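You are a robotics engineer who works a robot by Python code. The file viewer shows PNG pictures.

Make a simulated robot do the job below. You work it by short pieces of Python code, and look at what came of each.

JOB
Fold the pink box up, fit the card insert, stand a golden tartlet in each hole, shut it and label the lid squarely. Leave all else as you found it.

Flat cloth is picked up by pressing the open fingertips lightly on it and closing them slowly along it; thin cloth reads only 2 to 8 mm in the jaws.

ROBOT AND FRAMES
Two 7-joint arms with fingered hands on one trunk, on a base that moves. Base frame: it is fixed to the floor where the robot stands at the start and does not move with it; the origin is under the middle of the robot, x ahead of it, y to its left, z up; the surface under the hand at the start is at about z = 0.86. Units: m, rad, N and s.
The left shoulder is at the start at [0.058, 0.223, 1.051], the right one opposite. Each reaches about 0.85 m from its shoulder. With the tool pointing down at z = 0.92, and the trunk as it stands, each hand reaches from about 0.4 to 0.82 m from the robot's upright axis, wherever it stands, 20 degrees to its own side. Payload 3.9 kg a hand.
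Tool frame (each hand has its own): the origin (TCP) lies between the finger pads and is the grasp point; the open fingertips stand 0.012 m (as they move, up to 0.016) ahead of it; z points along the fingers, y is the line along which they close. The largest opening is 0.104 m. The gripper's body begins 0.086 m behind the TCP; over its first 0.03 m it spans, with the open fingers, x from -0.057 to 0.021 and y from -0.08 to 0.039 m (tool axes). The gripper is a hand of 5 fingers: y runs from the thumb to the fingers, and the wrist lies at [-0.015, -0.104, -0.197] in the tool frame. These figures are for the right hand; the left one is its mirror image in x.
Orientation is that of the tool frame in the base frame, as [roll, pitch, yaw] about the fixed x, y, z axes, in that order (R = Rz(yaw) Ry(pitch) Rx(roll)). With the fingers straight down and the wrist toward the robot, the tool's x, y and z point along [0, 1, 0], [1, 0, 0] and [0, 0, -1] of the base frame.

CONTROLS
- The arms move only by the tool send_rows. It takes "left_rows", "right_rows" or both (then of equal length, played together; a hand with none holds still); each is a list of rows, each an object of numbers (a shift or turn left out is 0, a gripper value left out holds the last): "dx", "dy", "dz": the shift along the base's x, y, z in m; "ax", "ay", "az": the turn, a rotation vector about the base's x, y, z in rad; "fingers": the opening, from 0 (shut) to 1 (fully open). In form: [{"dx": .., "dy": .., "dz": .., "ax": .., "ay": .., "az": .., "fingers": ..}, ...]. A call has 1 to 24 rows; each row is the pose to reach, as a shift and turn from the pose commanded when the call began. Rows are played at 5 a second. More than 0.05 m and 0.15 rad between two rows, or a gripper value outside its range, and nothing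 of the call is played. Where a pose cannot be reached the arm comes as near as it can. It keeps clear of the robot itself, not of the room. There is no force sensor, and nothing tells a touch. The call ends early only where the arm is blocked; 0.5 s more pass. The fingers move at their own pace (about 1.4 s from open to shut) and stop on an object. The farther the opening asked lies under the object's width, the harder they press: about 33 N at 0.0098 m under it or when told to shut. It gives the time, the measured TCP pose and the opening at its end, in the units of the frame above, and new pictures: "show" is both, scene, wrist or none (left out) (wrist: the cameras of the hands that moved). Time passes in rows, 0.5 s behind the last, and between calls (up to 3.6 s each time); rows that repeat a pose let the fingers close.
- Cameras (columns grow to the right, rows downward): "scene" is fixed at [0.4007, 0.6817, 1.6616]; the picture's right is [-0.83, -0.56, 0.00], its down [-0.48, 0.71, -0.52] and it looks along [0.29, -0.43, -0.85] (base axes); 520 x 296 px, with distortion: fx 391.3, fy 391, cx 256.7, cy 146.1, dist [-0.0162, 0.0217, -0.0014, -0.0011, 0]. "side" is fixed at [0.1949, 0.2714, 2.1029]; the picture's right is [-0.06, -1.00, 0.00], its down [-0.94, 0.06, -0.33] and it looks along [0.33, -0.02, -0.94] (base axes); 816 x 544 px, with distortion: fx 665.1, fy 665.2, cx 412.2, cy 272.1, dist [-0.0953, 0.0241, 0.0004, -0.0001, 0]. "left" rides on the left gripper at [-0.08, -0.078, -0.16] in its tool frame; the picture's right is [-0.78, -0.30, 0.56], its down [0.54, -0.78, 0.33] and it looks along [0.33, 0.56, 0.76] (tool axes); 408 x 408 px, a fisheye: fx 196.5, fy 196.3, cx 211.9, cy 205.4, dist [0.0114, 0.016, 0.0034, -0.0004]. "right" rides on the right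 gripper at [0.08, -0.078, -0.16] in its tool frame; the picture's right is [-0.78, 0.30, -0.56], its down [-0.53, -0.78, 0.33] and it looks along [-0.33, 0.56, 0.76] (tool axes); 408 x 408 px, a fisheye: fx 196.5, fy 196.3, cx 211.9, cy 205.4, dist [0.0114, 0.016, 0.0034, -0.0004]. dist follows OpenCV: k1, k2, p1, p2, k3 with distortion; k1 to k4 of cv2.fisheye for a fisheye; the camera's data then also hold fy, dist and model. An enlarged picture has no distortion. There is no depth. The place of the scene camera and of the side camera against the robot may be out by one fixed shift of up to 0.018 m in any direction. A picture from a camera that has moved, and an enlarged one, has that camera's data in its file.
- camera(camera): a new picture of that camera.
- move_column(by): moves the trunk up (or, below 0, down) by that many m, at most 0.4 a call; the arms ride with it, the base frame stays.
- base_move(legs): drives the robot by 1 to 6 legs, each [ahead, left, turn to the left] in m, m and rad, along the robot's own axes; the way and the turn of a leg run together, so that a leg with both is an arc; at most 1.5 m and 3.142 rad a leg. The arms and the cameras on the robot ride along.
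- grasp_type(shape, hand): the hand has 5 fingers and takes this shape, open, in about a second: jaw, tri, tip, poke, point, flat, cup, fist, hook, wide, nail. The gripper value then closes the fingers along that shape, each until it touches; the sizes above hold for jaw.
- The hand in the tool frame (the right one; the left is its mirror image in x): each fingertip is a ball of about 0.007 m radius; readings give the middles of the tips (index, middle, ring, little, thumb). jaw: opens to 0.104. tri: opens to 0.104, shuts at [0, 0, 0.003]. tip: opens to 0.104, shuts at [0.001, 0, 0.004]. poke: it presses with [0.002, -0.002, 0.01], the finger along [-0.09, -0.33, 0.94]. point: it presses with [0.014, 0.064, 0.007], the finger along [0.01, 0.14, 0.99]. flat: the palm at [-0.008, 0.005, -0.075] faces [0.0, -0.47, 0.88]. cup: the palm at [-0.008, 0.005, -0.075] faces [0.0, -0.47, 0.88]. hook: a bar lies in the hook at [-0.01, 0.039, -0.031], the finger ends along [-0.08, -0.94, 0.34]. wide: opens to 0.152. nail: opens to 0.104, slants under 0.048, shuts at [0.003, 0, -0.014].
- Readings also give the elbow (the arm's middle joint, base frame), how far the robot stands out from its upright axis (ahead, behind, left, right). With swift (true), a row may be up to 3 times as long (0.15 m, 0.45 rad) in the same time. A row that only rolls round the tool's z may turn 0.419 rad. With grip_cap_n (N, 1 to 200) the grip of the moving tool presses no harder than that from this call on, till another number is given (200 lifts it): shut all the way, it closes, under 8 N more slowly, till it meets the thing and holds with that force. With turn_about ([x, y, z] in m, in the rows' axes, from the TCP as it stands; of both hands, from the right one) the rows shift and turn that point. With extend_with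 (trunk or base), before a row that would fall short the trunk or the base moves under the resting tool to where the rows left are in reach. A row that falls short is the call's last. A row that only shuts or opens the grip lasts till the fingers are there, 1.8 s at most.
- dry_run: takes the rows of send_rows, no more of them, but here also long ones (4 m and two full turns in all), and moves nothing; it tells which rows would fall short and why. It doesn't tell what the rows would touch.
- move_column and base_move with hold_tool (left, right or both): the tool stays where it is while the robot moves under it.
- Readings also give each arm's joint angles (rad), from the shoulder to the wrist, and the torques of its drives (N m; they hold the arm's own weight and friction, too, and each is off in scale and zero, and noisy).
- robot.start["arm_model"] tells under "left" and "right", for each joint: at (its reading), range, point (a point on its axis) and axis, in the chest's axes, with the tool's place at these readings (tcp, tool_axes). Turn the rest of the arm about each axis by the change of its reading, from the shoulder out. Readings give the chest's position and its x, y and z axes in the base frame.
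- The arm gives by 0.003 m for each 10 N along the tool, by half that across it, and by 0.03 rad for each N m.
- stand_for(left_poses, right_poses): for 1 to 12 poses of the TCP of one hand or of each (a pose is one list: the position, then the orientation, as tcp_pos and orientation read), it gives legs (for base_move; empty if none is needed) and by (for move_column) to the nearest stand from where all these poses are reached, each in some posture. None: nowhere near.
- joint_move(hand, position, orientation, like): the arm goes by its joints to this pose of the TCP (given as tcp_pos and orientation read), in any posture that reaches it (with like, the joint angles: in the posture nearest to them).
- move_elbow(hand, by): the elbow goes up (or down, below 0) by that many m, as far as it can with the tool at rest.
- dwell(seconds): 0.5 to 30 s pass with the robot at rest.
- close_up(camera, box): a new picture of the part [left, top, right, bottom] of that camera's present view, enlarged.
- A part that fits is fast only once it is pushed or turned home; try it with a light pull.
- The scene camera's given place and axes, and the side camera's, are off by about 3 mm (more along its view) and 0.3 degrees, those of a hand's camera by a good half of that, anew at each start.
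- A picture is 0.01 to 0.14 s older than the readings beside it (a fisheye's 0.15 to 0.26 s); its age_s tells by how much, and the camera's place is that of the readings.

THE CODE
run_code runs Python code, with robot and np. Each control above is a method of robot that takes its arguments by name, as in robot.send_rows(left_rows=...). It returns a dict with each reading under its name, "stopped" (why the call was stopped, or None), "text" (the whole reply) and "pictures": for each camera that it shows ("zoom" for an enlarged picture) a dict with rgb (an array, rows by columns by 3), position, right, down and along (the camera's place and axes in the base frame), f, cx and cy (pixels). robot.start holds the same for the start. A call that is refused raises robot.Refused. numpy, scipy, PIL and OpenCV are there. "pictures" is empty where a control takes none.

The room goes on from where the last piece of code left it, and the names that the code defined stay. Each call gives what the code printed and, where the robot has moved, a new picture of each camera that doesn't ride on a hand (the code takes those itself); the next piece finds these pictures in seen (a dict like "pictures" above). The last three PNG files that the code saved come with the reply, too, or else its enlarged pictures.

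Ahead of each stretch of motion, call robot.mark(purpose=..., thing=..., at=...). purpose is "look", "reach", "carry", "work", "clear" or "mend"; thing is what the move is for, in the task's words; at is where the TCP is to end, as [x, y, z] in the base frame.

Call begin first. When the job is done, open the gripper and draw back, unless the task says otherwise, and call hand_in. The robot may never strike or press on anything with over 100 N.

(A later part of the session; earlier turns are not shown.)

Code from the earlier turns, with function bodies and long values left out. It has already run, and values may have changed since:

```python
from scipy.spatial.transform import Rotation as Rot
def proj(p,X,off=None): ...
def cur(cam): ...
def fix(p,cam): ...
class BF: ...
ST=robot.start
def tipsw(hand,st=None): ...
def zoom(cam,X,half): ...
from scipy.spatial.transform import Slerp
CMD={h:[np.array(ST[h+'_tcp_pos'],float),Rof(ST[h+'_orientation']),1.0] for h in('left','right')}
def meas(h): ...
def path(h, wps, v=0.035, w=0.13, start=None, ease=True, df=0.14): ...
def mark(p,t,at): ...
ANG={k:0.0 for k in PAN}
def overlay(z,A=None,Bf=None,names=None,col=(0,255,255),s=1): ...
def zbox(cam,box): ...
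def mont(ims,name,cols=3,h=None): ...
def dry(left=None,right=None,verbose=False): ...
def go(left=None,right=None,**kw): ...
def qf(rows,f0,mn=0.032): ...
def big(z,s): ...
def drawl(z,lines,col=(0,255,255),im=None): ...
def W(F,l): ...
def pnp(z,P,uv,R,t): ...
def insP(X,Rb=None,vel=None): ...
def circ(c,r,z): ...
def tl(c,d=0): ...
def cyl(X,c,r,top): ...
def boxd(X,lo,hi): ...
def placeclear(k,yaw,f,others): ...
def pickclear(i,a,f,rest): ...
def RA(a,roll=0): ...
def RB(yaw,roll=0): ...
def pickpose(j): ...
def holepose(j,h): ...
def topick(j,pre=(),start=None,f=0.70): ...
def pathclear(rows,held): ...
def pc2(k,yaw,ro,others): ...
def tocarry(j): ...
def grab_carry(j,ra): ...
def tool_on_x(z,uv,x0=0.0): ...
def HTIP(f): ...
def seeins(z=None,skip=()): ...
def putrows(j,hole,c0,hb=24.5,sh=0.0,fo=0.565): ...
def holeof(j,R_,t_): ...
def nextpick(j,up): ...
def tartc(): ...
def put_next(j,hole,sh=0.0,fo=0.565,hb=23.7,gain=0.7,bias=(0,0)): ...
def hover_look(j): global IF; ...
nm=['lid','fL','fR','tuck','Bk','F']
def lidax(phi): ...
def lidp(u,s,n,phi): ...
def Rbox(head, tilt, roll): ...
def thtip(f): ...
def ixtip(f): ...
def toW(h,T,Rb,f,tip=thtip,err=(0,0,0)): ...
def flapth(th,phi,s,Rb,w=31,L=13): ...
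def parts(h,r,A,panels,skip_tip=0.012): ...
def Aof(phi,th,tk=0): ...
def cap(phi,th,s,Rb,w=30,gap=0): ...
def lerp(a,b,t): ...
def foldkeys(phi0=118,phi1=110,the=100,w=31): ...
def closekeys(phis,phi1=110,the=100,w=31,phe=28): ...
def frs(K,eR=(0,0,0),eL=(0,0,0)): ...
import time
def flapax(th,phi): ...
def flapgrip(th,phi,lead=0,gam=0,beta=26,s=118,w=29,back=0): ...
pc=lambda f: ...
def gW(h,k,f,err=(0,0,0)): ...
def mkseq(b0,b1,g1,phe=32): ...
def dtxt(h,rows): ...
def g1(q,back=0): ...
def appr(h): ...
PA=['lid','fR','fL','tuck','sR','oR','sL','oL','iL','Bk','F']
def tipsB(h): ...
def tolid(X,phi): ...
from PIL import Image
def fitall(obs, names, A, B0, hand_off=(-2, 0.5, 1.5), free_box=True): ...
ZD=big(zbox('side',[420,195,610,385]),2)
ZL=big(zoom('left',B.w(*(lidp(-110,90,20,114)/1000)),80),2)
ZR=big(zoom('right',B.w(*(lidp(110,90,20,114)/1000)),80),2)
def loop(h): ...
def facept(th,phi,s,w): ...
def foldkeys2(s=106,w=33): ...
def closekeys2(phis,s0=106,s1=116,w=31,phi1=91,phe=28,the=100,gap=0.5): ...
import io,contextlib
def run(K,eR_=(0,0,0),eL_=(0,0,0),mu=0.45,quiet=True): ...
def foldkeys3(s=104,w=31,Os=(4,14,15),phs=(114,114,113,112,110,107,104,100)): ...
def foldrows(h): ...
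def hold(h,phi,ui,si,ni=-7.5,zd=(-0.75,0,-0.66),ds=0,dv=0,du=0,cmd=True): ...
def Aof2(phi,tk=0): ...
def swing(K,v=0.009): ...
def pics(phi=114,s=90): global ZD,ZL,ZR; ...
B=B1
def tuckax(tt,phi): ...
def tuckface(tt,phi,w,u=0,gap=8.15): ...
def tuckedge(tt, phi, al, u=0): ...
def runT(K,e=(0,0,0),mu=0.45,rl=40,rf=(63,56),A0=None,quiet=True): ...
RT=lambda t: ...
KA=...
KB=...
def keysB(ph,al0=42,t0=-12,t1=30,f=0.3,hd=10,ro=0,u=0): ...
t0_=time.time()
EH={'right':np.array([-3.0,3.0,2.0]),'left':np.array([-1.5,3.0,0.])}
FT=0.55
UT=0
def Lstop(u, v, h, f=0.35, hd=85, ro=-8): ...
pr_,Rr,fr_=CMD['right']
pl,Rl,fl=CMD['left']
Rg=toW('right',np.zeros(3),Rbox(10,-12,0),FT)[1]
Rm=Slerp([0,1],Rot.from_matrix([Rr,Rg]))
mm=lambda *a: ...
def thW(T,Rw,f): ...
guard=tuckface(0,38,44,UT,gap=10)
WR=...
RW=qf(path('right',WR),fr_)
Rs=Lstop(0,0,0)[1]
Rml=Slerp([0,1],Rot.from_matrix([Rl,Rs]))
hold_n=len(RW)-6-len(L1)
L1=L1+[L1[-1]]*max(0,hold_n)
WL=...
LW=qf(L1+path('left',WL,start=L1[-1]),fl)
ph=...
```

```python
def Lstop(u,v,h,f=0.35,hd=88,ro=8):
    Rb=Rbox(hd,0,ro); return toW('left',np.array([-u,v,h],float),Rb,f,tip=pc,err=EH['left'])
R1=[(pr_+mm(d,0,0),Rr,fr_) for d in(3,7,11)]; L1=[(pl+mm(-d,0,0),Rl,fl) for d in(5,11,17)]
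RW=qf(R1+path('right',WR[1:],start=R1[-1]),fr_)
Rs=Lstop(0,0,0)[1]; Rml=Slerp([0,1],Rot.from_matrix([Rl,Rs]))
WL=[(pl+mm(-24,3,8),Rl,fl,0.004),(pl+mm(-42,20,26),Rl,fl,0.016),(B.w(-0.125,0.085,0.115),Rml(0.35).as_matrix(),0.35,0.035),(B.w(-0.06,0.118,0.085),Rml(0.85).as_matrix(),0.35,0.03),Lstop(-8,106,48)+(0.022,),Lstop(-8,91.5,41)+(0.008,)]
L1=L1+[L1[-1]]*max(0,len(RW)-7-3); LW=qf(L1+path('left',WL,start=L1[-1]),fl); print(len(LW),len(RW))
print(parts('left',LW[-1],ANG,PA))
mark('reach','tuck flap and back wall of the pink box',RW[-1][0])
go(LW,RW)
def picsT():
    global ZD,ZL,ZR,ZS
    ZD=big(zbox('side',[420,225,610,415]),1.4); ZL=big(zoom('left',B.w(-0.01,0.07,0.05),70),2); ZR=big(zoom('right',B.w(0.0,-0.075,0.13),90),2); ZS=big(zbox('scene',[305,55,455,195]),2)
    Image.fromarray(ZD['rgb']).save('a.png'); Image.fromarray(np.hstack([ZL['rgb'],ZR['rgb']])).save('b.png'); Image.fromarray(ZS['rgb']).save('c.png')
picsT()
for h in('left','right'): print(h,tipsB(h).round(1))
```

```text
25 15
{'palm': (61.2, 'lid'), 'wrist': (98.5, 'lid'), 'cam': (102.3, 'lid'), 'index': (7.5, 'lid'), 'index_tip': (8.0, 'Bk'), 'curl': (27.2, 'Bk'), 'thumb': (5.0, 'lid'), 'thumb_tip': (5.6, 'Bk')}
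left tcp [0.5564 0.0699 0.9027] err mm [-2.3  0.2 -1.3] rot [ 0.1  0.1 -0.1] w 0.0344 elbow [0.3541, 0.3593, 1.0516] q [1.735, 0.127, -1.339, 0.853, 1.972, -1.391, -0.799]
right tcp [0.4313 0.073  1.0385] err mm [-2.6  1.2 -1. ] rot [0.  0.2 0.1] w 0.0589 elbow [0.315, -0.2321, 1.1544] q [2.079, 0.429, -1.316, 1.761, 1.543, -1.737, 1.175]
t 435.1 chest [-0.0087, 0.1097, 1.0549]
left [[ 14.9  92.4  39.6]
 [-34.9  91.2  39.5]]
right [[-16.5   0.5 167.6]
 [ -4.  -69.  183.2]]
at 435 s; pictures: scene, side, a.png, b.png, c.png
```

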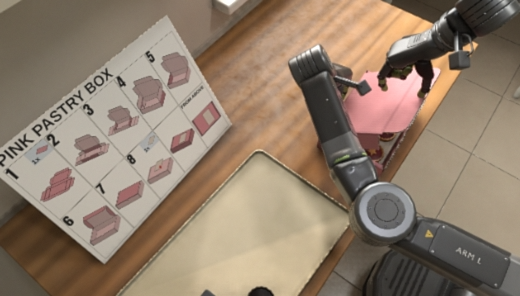

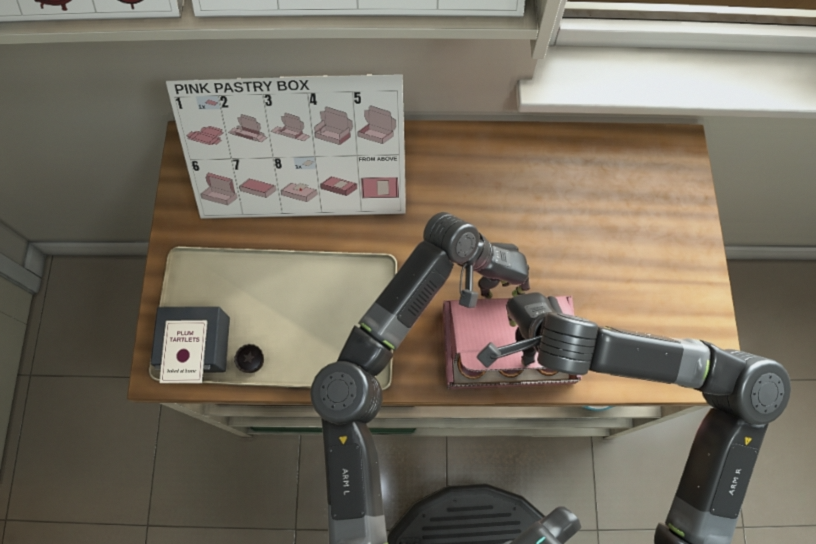

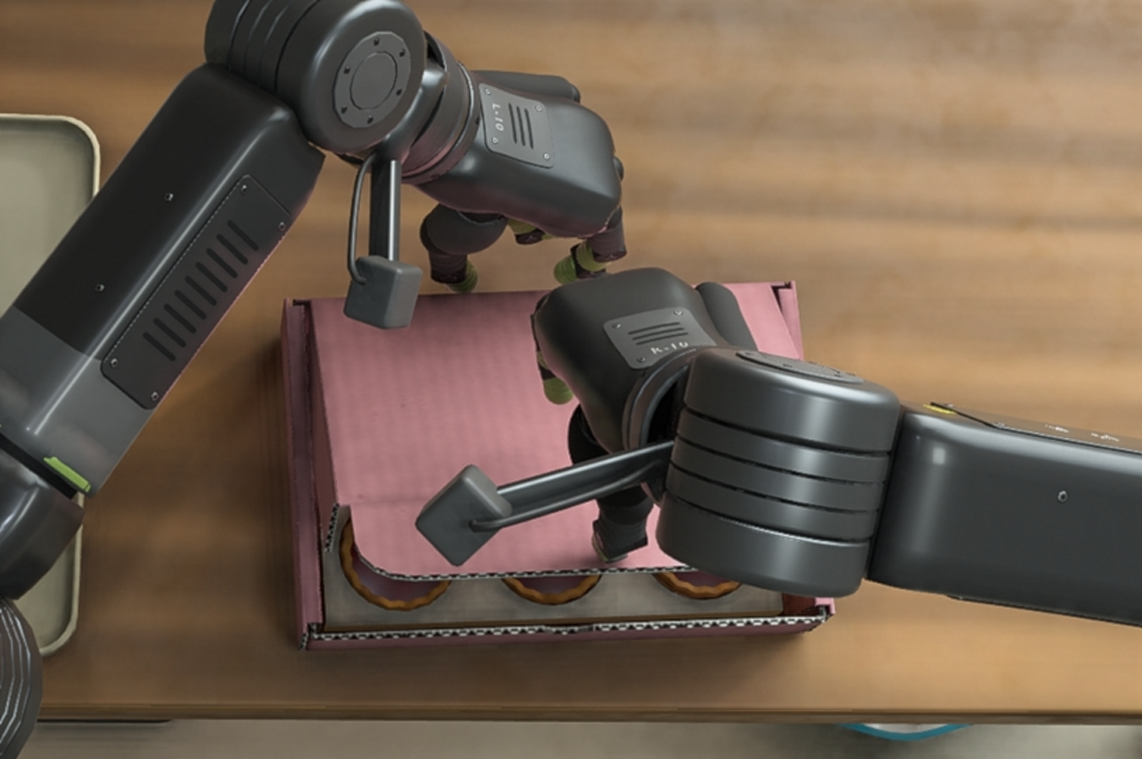

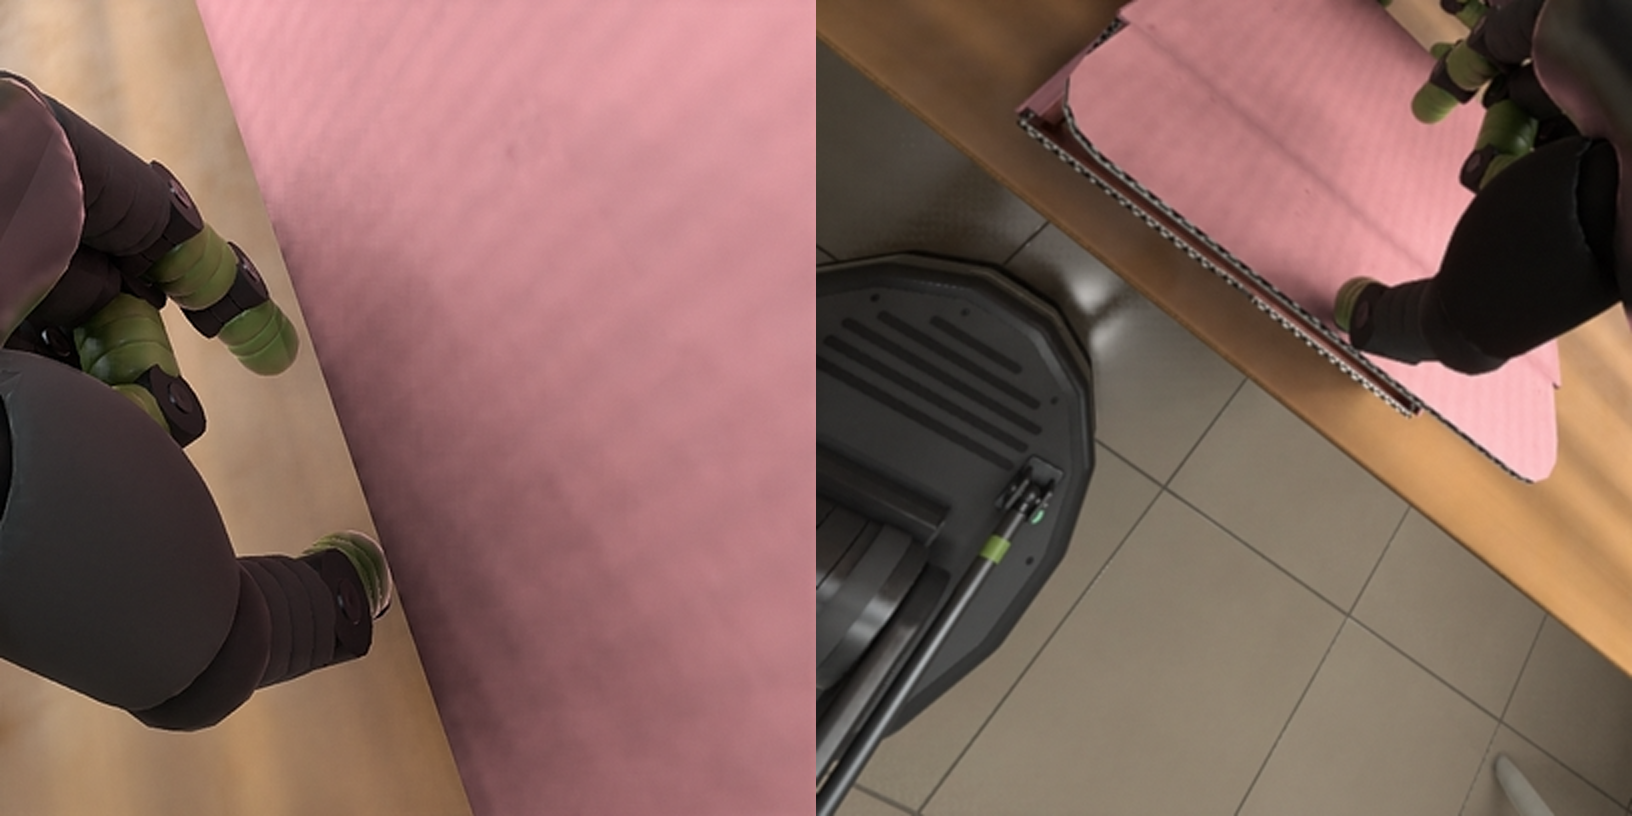

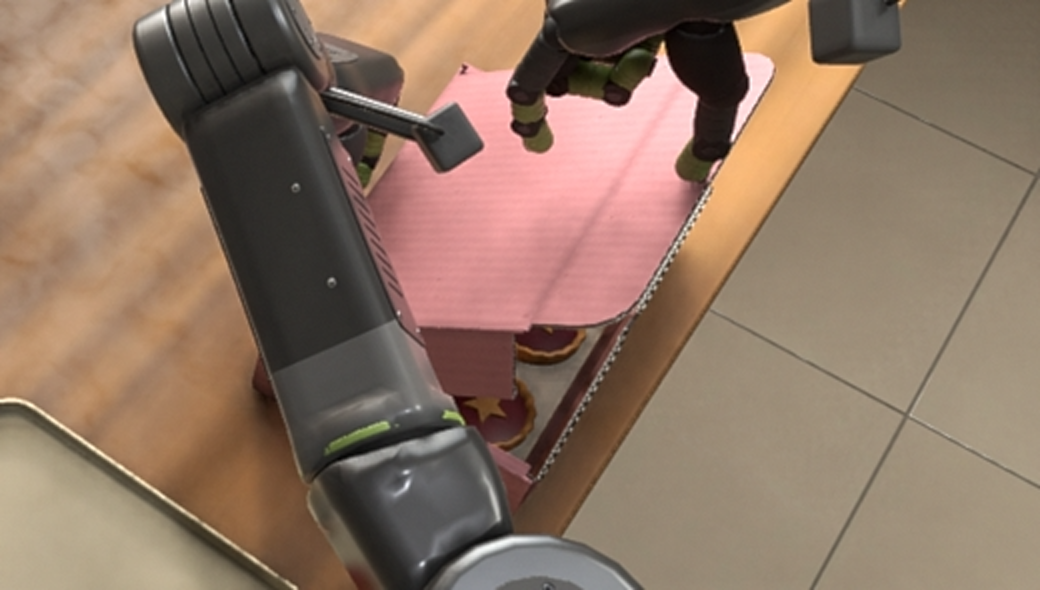

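```python
obs=[(ZD,'B',(-112.3,75,55.5),(305,305),0),(ZD,'B',(112.3,75,55.5),(779,288),0),(ZD,'B',(-112.3,-75,55.5),(322,622),0),
(ZD,'lid',(-108.5,282.5),(337,505),0),(ZD,'fL',(-152,261),(326,550),0),(ZS,'lid',(-108.5,282.5),(529,330),0),(ZS,'fL',(-152,261),(513,398),0),(ZS,'B',(-112.3,-75,55.5),(531,465),0),
(ZR,'lid',(-108.5,282.5),(1120-816,14),1),(ZR,'lid',(108.5,282.5),(1560-816,385),1)]
B1,A1=fitall(obs,['lid','fL'],Aof(38,87),B,hand_off=(-2,1.5,1))
B=B1; ANG.update(A1); ANG['fR']=87; PH=93-A1['lid']
zr=big(zoom('right',tipsw('right')[4],22),2); zs=big(zoom('scene',tipsw('right')[4],22),1.5); zd=big(zoom('side',tipsw('right')[4],16),1)
T=tipsw('right')[4]
def ov(z,hand):
    Bf=BF(B.c+(B.M@np.array([-2,1.5,0])/1000 if hand else 0),B.th); z2=dict(z); z2['rgb']=overlay(z,ANG,Bf,names=['tuck','lid'])
    v=T-z['position']; e1=np.cross(v,[0,0,1.]); e1/=np.linalg.norm(e1); e2=np.cross(v,e1); e2/=np.linalg.norm(e2); a=np.linspace(0,6.3,30)[:,None]
    return drawl(z2,[T+0.007*(np.cos(a)*e1+np.sin(a)*e2)])
mont([ov(zr,1),ov(zs,0),ov(zd,0)],'a.png',3,560)
mont([overlay(ZD,names=nm+['sL','sR']),overlay(ZS,names=nm+['sL']),overlay(ZR,names=nm)],'b.png',3,520)
print(PH,tolid(tipsB('right'),PH).round(1),tipsB('left').round(1),ST['right_fingertips'][4])
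```

```text
box [0.4637 0.0614 0.86  ] -1.06 {'lid': 55.8, 'fL': 84.9} [ 0.2  0.4  0.5  0.4  0.8  0.6  1.5  0.6  0.5 -0.2 -2.1  1.7 -0.6  0.3  1.3  0.4  1.  -2.1 -0.9 -2.8]
37.18897215106651 [[-17.2 132.3 -42.2]
 [ -4.6 197.1 -12.6]] [[ 14.1  92.3  39.6]
 [-35.6  91.1  39.5]] [0.0002, -0.0372, 0.0032]
at 435 s; pictures: a.png, b.png
```

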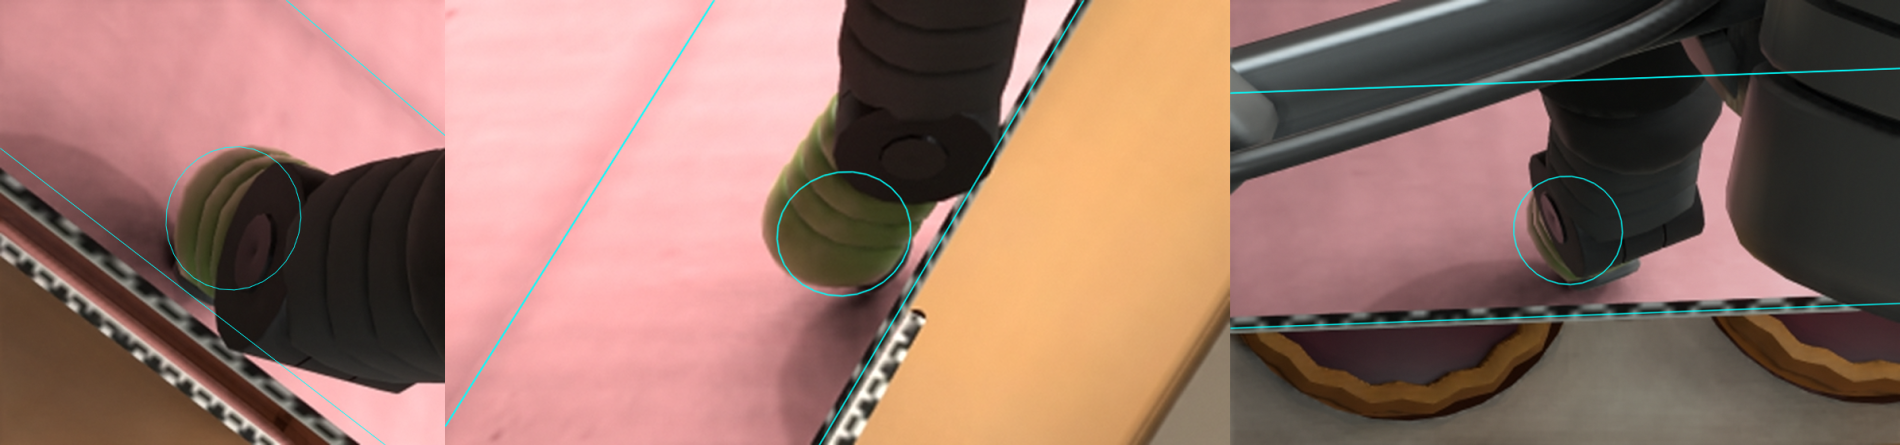

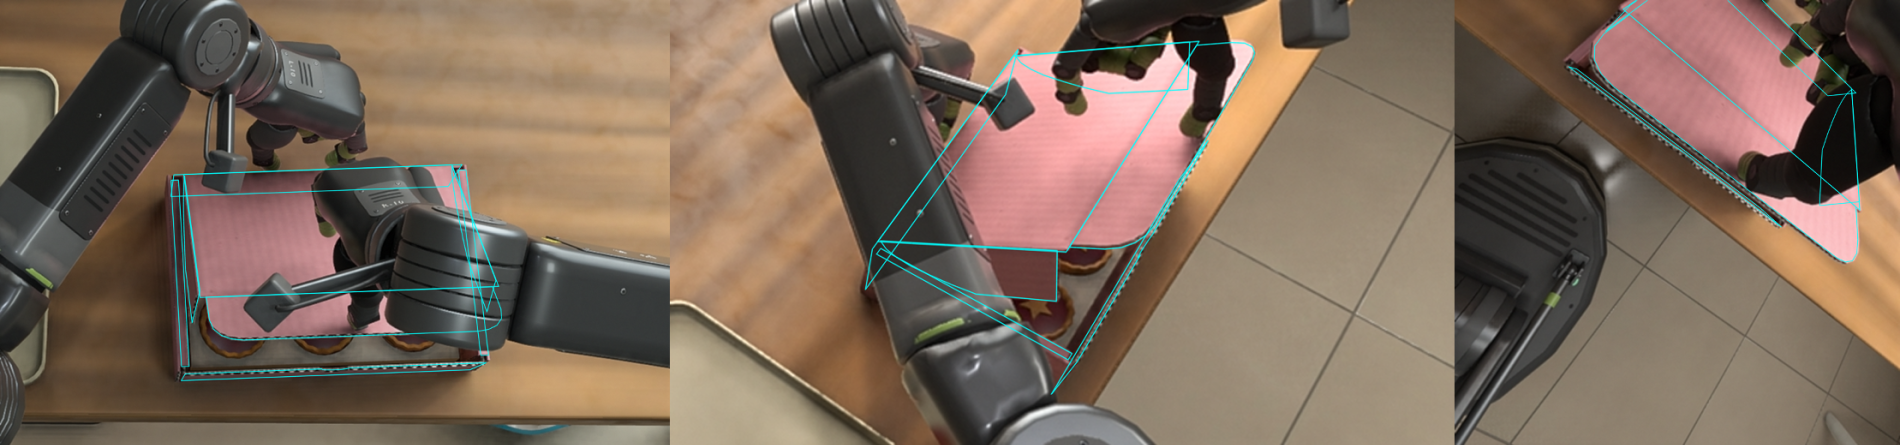

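```python
zl=fix(cur('left'),'left'); T=tipsw('right')[4]; print(proj(zl,T[None]),B.l(zl['position'])*1000)
ims=[overlay(zl,names=['tuck','lid'],s=2)]
try:
    z=big(zoom('left',T,25),2); ims.append(ov(z,1))
except Exception as e: print(e)
mont(ims,'a.png',2,816)
```

```text
[[375.7923   2.3715]] [-85.5031  33.5574 212.6991]
at 435 s; pictures: a.png
```

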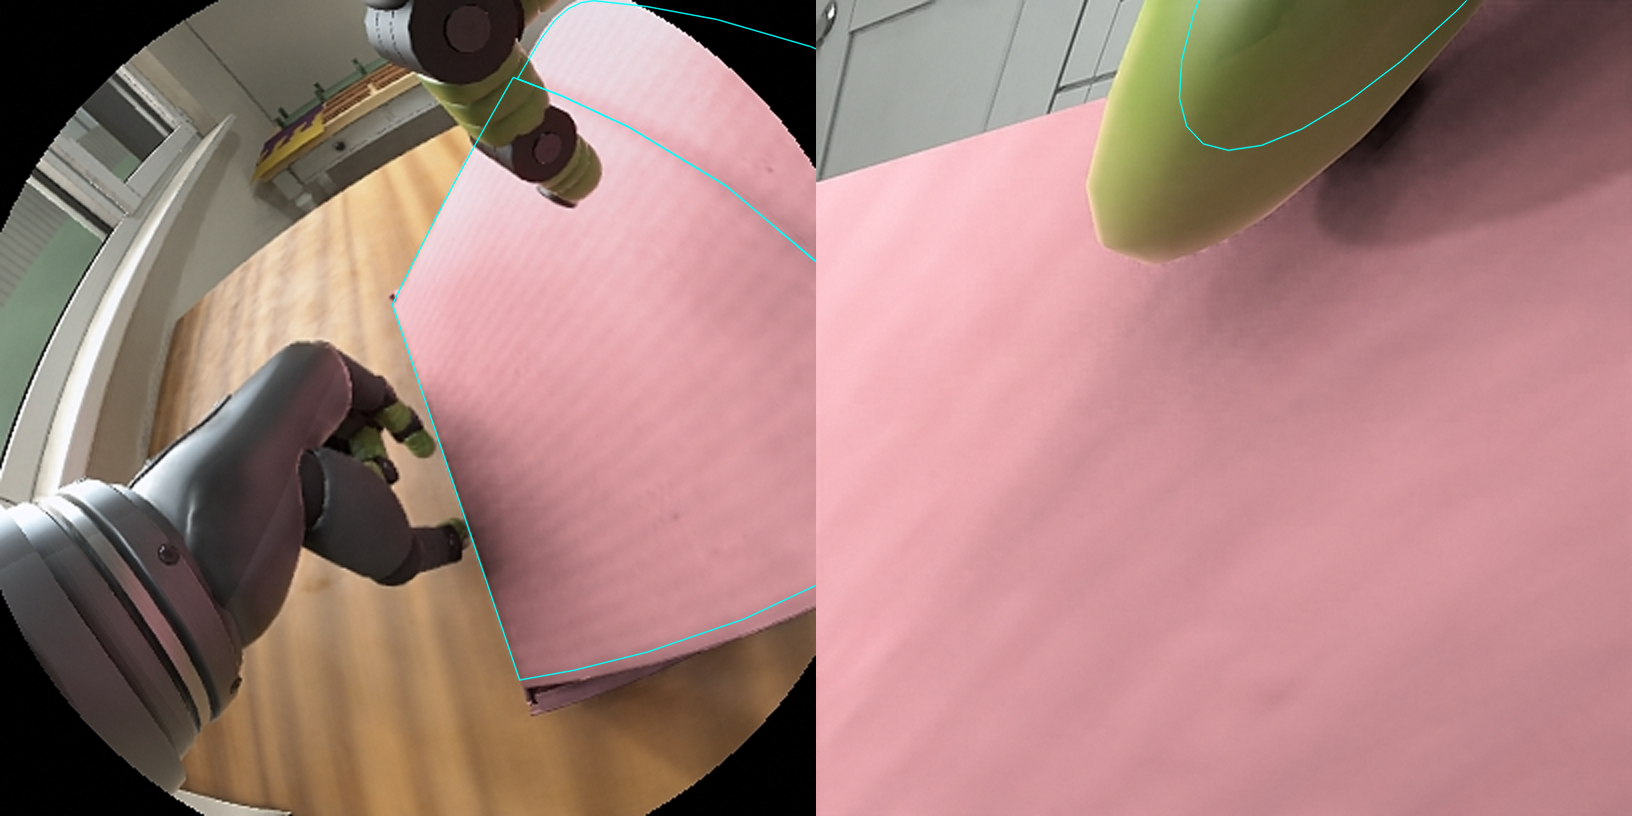

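```python
PH=37.2; p0,R0,f0=CMD['right']; T0c=B.l(p0+R0@thtip(f0)/1000)*1000; T0m=tuckface(0,PH,40,0,gap=8.65); OT=T0c-T0m; print('offset',OT.round(1))
def tk(T,t,f=FT,d=(0,0,0),hd=10): return toW('right',np.array(T)+d,Rbox(hd,t,0),f,err=OT)
Te=tuckedge(0,PH,52); print((Te-T0m).round(1))
Te=T0m+[0,-10.3,5.6]
rows=path('right',[tk(T0m+[0,-5,4],-12)+(0.005,),tk(Te,-12)+(0.005,)])
mark('reach','tuck flap of the lid',rows[-1][0]); go(None,rows)
def thumbviews(name='a.png'):
    global T
    T=tipsw('right')[4]; zr=big(zoom('right',T,22),2); zs=big(zoom('scene',T,22),1.5); zd=big(zoom('side',T,16),1)
    mont([ov(zr,1),ov(zs,0),ov(zd,0)],name,3,560)
thumbviews(); print(tolid(tipsB('right'),PH).round(1))
```

```text
offset [-3.6  2.3  7.6]
[  0.  -10.9   5.5]
left tcp [0.5564 0.0698 0.9027] err mm [-2.3  0.1 -1.3] rot [ 0.1  0.1 -0.1] w 0.0344 elbow [0.3541, 0.3593, 1.0516] q [1.735, 0.127, -1.339, 0.853, 1.972, -1.391, -0.799]
right tcp [0.4216 0.0714 1.0437] err mm [-2.  -0.6 -1.4] rot [0.  0.1 0.1] w 0.0571 elbow [0.3113, -0.2326, 1.1607] q [2.091, 0.436, -1.3, 1.789, 1.562, -1.752, 1.201]
t 436.1 chest [-0.0087, 0.1097, 1.0549]
[[-15.3 141.5 -40.1]
 [ -2.9 208.  -10.8]]
at 436 s; pictures: scene, side, a.png
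```

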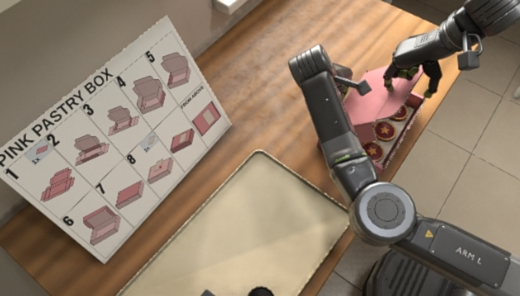

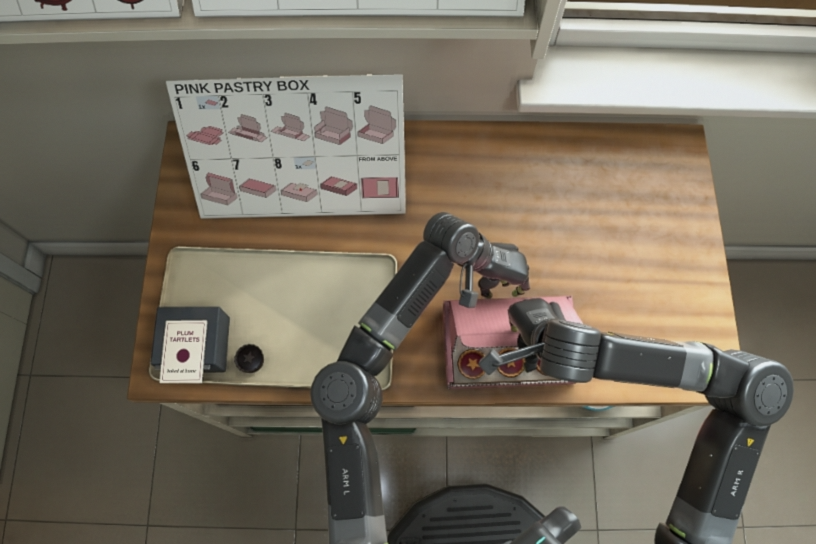

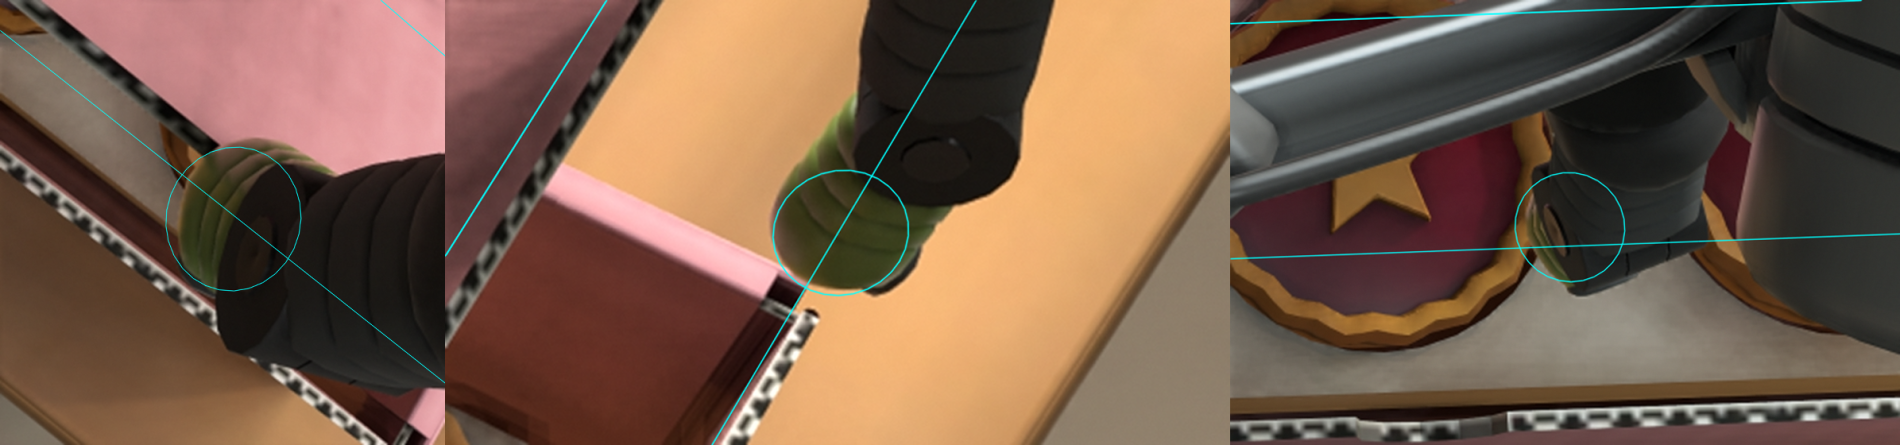

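```python
ZD=big(zbox('side',[420,225,610,415]),1.4); ZL=big(fix(cur('left'),'left'),2); ZR=big(zoom('right',B.w(0.0,-0.045,0.17),110),2); ZS=big(zbox('scene',[305,55,455,195]),2)
Image.fromarray(ZD['rgb']).save('a.png'); Image.fromarray(np.hstack([ZL['rgb'],ZR['rgb']])).save('b.png'); Image.fromarray(ZS['rgb']).save('c.png')
print(ST['right_fingertips'])
```

```text
[[0.0, 0.0364, 0.0047], [-0.0092, -0.0042, -0.0474], [-0.0247, -0.0073, -0.0547], [-0.037, -0.0076, -0.0616], [0.0002, -0.0372, 0.0032]]
at 436 s; pictures: a.png, b.png, c.png
```

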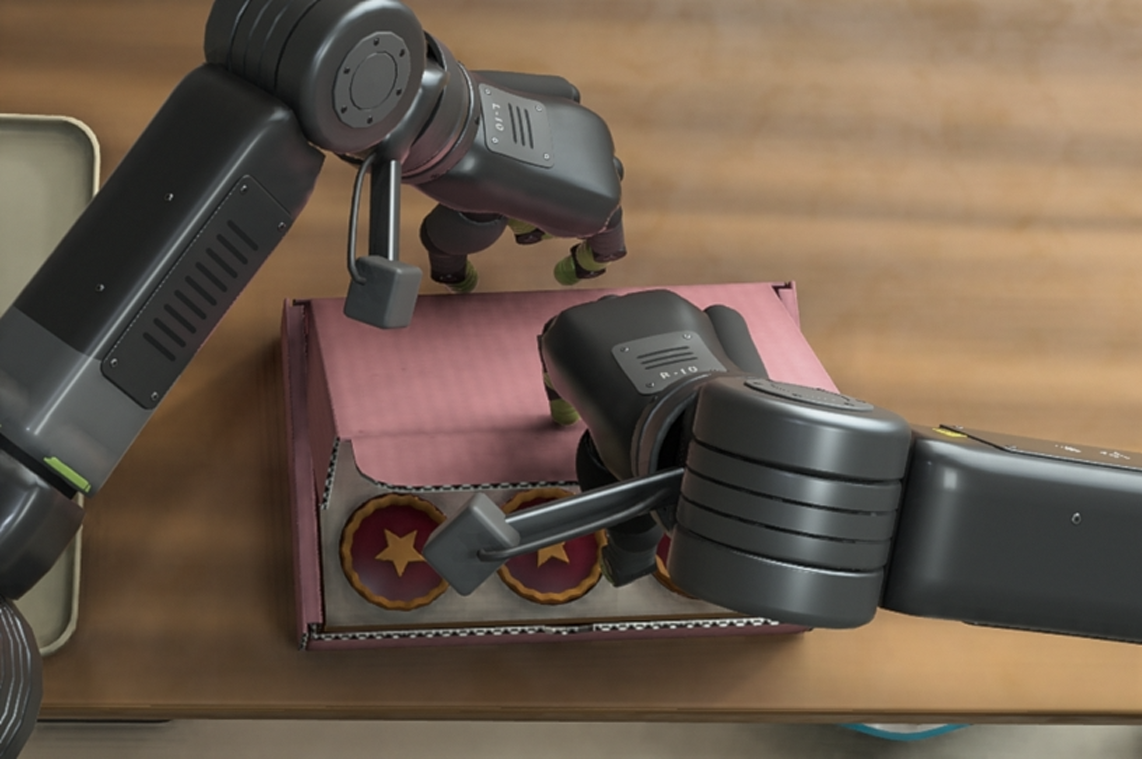

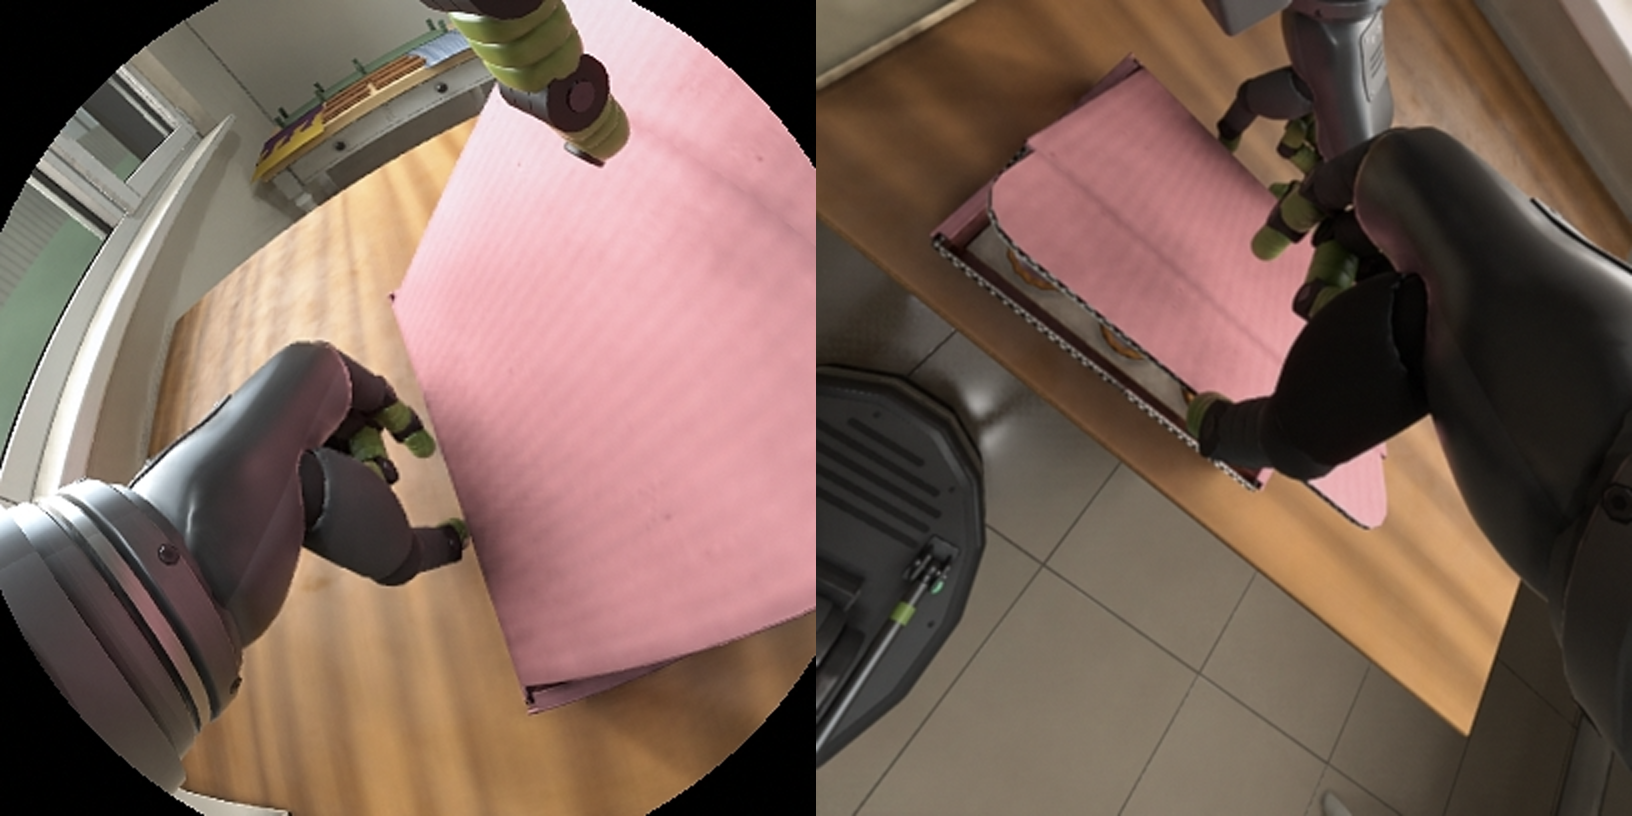

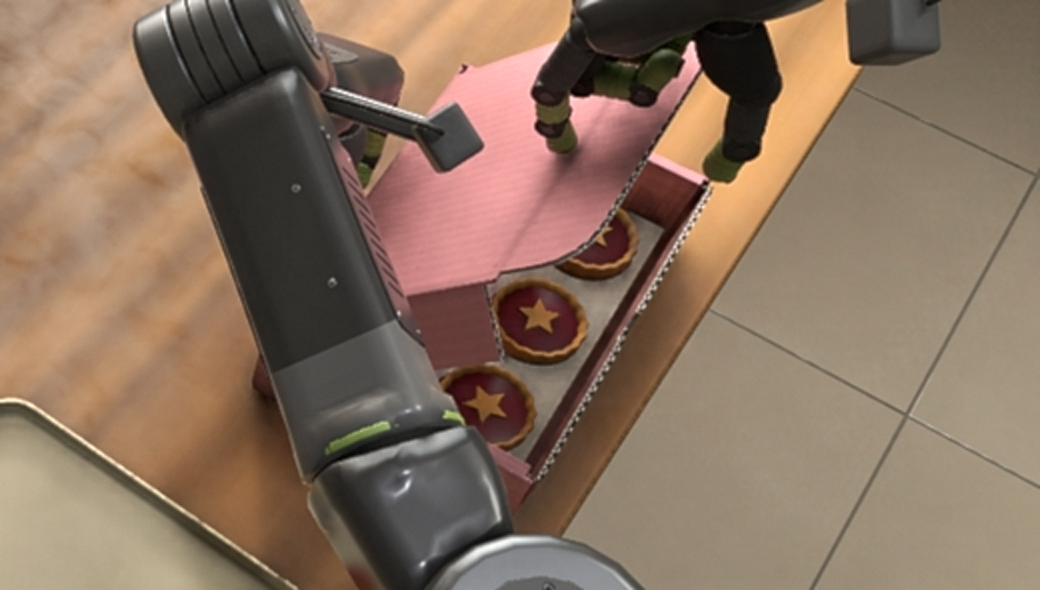

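```python
obs=[(ZD,'B',(-112.3,75,55.5),(305,305),0),(ZD,'B',(112.3,75,55.5),(779,288),0),(ZD,'B',(-112.3,-75,55.5),(322,622),0),
(ZD,'lid',(-108.5,282.5),(340,439),0),(ZD,'fL',(-152,261),(323,507),0),(ZS,'lid',(-108.5,282.5),(497,280),0),(ZS,'fL',(-152,261),(501,361),0),(ZS,'B',(-112.3,-75,55.5),(531,465),0),
(ZR,'lid',(-108.5,282.5),(1029-816,141),1),(ZR,'lid',(108.5,282.5),(1387-816,457),1)]
B1,A1=fitall(obs,['lid','fL'],Aof(48,83),B,hand_off=(-2,1.5,3),free_box=False)
ANG.update(A1); PH=93-A1['lid']; ANG['fR']=ANG['fL']
print(PH,tolid(tipsB('right'),PH).round(1)); pm,Rm=meas('right'); print(parts('right',(pm,Rm,0.55),ANG,['lid','tuck']))
z1=zoom('side',B.w(-0.112,0.055,0.06),20); z2=zoom('side',B.w(0.112,0.055,0.06),20); z3=big(zoom('left',B.w(-0.112,0.055,0.06),30),2)
mont([overlay(ZD,names=nm+['sL','sR']),overlay(ZS,names=nm+['sL']),overlay(ZR,names=nm)],'b.png',3,520); mont([z1,z2,z3],'a.png',3,520)
```

```text
box [0.4637 0.0614 0.86  ] -1.06 {'lid': 44.3, 'fL': 81.7} [  0.2   0.4   0.5   0.4   0.8   0.6   0.4   3.1   0.2   1.9   0.3   3.    0.4   1.3   1.3   0.4  14.8 -19.7  22.1 -15. ]
48.667151927270965 [[-15.3 146.7 -11.1]
 [ -2.9 206.   30.7]]
{'palm': (58.0, 'tuck'), 'wrist': (96.2, 'tuck'), 'cam': (141.4, 'tuck'), 'index': (9.3, 'lid'), 'index_tip': (4.4, 'lid'), 'curl': (16.2, 'tuck'), 'thumb': (17.3, 'tuck'), 'thumb_tip': (19.9, 'tuck')}
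at 436 s; pictures: b.png, a.png
```

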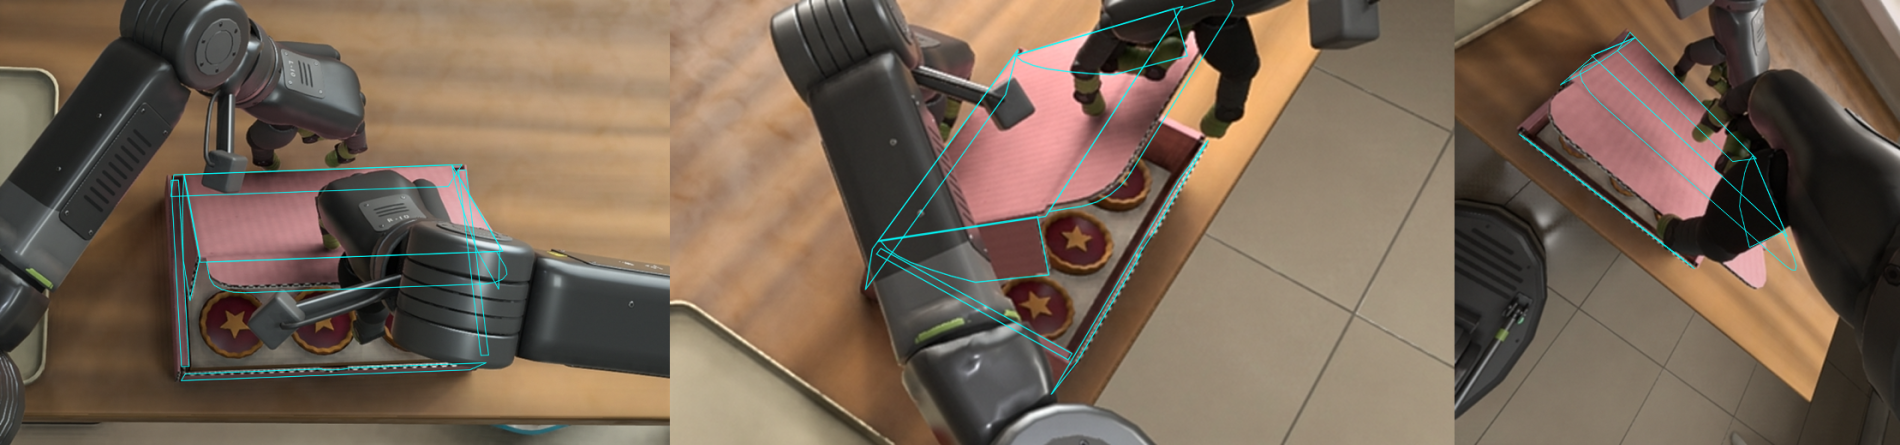

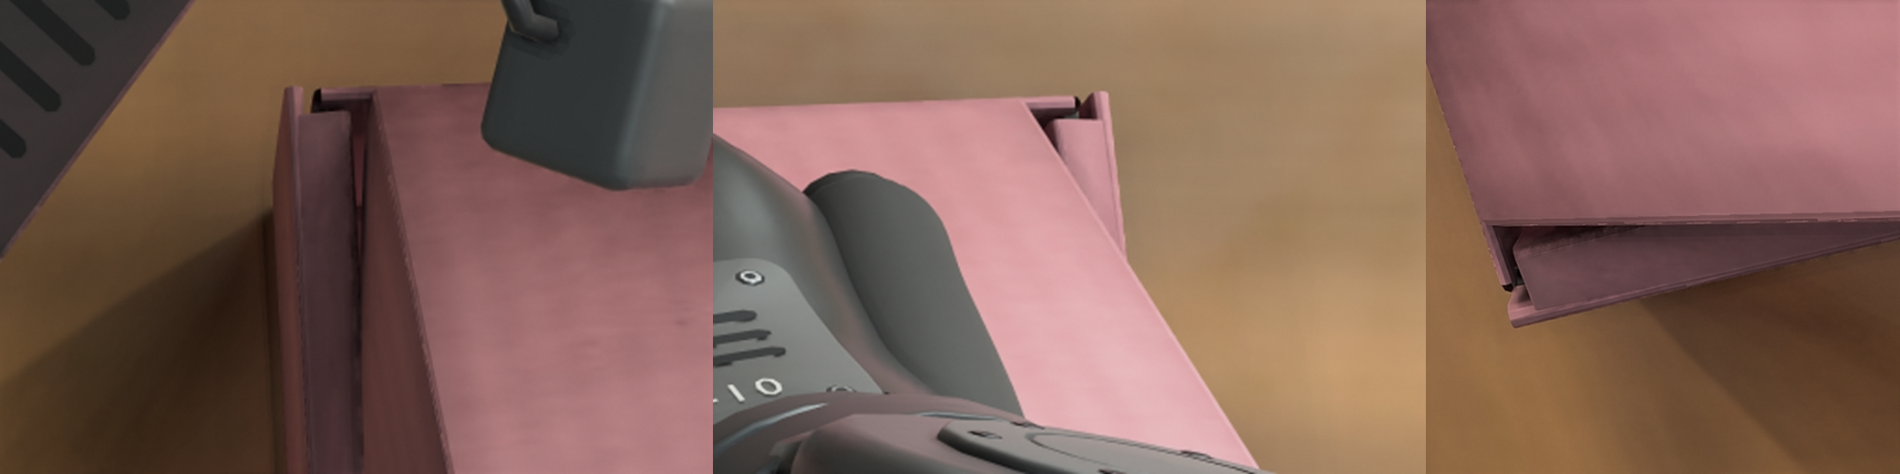

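```python
ET=np.array([-3.0,2.8,5.0])
def pin(T,I,zd=(0,0,-1),err=None):
    y=np.array(I,float)-T; d=np.linalg.norm(y); y/=d; x=np.cross(y,np.array(zd,float)); x/=np.linalg.norm(x); z=np.cross(x,y)
    return toW('right',T,np.array([x,y,z]).T,(d-14.5)/103.2,err=ET if err is None else err)
def pk(phi,si,st,nt,ni=-8.2,err=None,ui=-13): return pin(lidp(0,st,nt,phi),lidp(ui,si,ni,phi),err=err)
KK=[(44,142,212,28),(37,133,217,12),(32,126,214,-8),(31,125,207,-11)]
for k in KK:
    r=pk(*k,err=np.zeros(3)); print(k,'f %.2f'%r[2],(B.M.T@r[1])[:,1].round(2),{a:v for a,v in parts('right',r,{**ANG,'lid':93-k[0]},['lid','tuck','F']).items() if v[0]<15})
rows=qf(path('right',[pk(*k)+(0.012,) for k in KK],w=0.1),FT); print(len(rows),[round(r[2],2) for r in rows])
print(dry(None,rows,True))
def keysC(ph=31,al0=54,si=125):
    K=[]; a=np.radians(al0); ang0=None
    for tt,w in[(-1,0),(0,0),(15,0),(30,0),(45,0),(60,0),(72,0),(82,43),(91,37),(100,30)]:
        I=lidp(-13,si-max(tt,0)*0.08,-8.2,ph); al=al0
        for it in range(4):
            T=tuckface(tt,ph,w) if w else tuckedge(max(tt,0),ph,al)
            y=I-T; t=np.degrees(np.arctan2(y[2],y[1]))
            if tt<=0: ang0=t
            al=min(90,al0+max(tt,0)-(t-ang0))
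        if tt<0: T=lidp(0,207,-11,ph)
        r=pin(T,I,err=np.zeros(3)); K.append((T,B.M.T@r[1],r[2],tt,t,al,I))
    return K
KC=keysC(); print([(k[3],round(k[4]),round(k[5]),round(k[2],2)) for k in KC])
A0={**ANG,'lid':62,'fL':87.5,'fR':87.5}; d,m=tuckax(0,31); a=np.radians(54); pn=-np.sin(a)*d+np.cos(a)*m
for e in(-2,0,2): print(e,runT(KC,e*pn,A0=A0,rl=30,rf=(75,72)))
runT(KC,A0=A0,rl=30,rf=(75,72),quiet=False)
```

```text
(44, 142, 212, 28) f 0.63 [-0.16  0.95 -0.28] {'index': (5.2, 'lid'), 'index_tip': (0.3, 'lid')}
(37, 133, 217, 12) f 0.71 [-0.15  0.91 -0.39] {'index': (5.4, 'lid'), 'index_tip': (0.2, 'lid'), 'thumb': (12.0, 'tuck'), 'thumb_tip': (12.3, 'tuck')}
(32, 126, 214, -8) f 0.72 [-0.15  0.84 -0.52] {'index': (5.3, 'lid'), 'index_tip': (0.2, 'lid'), 'thumb': (12.1, 'tuck'), 'thumb_tip': (8.8, 'tuck')}
(31, 125, 207, -11) f 0.66 [-0.16  0.83 -0.54] {'index': (5.2, 'lid'), 'index_tip': (0.2, 'lid'), 'thumb': (10.3, 'tuck'), 'thumb_tip': (5.4, 'tuck')}
6 [0.58, 0.66, 0.66, 0.71, 0.71, 0.66]
every row is in reach
right fingertips at the last pose, as now bent (base frame): [[0.437, 0.076, 0.991], [0.432, 0.067, 1.055], [0.437, 0.051, 1.064], [0.442, 0.04, 1.07], [0.377, 0.066, 1.031]]
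True
[(-1, -30, 54, np.float64(0.66)), (0, -30, 54, np.float64(0.63)), (15, -21, 60, np.float64(0.65)), (30, -12, 66, np.float64(0.66)), (45, -3, 72, np.float64(0.65)), (60, 5, 79, np.float64(0.63)), (72, 12, 84, np.float64(0.6)), (82, 15, 90, np.float64(0.54)), (91, 16, 90, np.float64(0.47)), (100, 15, 90, np.float64(0.4))]
-2 31 0 | 31 0 | 31 12 | 30 26 | 30 39 | 28 51 | 27 62 | 27 72 | 29 85 | 31 95
0 31 0 | 31 1 | 31 15 | 30 26 | 27 32 | 22 29 | 19 26 | 17 22 | 16 19 | 17 15
2 32 0 | 32 3 | 31 16 | 30 26 | 26 26 | 21 24 | 18 21 | 16 18 | 16 14 | 17 12
0 lid 62 tuck 0 fR 87 fL 87 | r:index-lid 1.1 fR-iR 1.3 fL-iL 1.2 sR-fR 0.1 | net [ 0.  -0.6 -1. ] Mu 0.09 low 119
1 lid 62 tuck 1 fR 87 fL 87 | r:index-lid 1.5 r:thumb-tuck 0.3 fR-iR 1.3 fL-iL 1.2 sR-fR 0.1 | net [-0.  -0.5 -1.6] Mu 0.12 low 119
2 lid 62 tuck 15 fR 87 fL 87 | r:thumb-tuck 1.3 fR-iR 1.4 fL-iL 1.2 sR-fR 0.1 | net [-0.  -0.2 -1.4] Mu 0.17 low 118
3 lid 63 tuck 26 fR 87 fL 87 | r:thumb-tuck 2.4 fR-iR 1.0 fL-iL 0.8 sR-fR 0.5 sL-fL 0.4 | net [ 0.   1.  -2.2] Mu 0.08 low 117
4 lid 66 tuck 32 fR 87 fL 87 | r:thumb-tuck 2.5 fR-iR 1.1 fL-iL 0.8 sR-fR 0.5 sL-fL 0.4 | net [ 0.   1.3 -2.4] Mu 0.08 low 117
5 lid 71 tuck 29 fR 87 fL 87 | r:thumb-tuck 2.6 fR-iR 1.5 fL-iL 1.2 | net [-0.   1.4 -2.4] Mu 0.08 low 109
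6 lid 74 tuck 26 fR 87 fL 87 | r:thumb-tuck 2.6 fR-iR 1.5 fL-iL 1.2 | net [ 0.   1.5 -2.5] Mu 0.08 low 100
7 lid 76 tuck 22 fR 87 fL 87 | r:thumb-tuck 2.7 fR-iR 1.5 fL-iL 1.2 | net [-0.   1.5 -2.6] Mu 0.07 low 97
8 lid 77 tuck 19 fR 87 fL 87 | r:thumb-tuck 2.7 fR-iR 1.5 fL-iL 1.2 | net [-0.   1.3 -2.6] Mu 0.07 low 97
9 lid 76 tuck 15 fR 87 fL 87 | r:thumb-tuck 1.0 fR-iR 1.5 fL-iL 1.2 | net [ 0.   0.4 -1. ] Mu 0.03 low 100
at 436 s; pictures: scene, side
```

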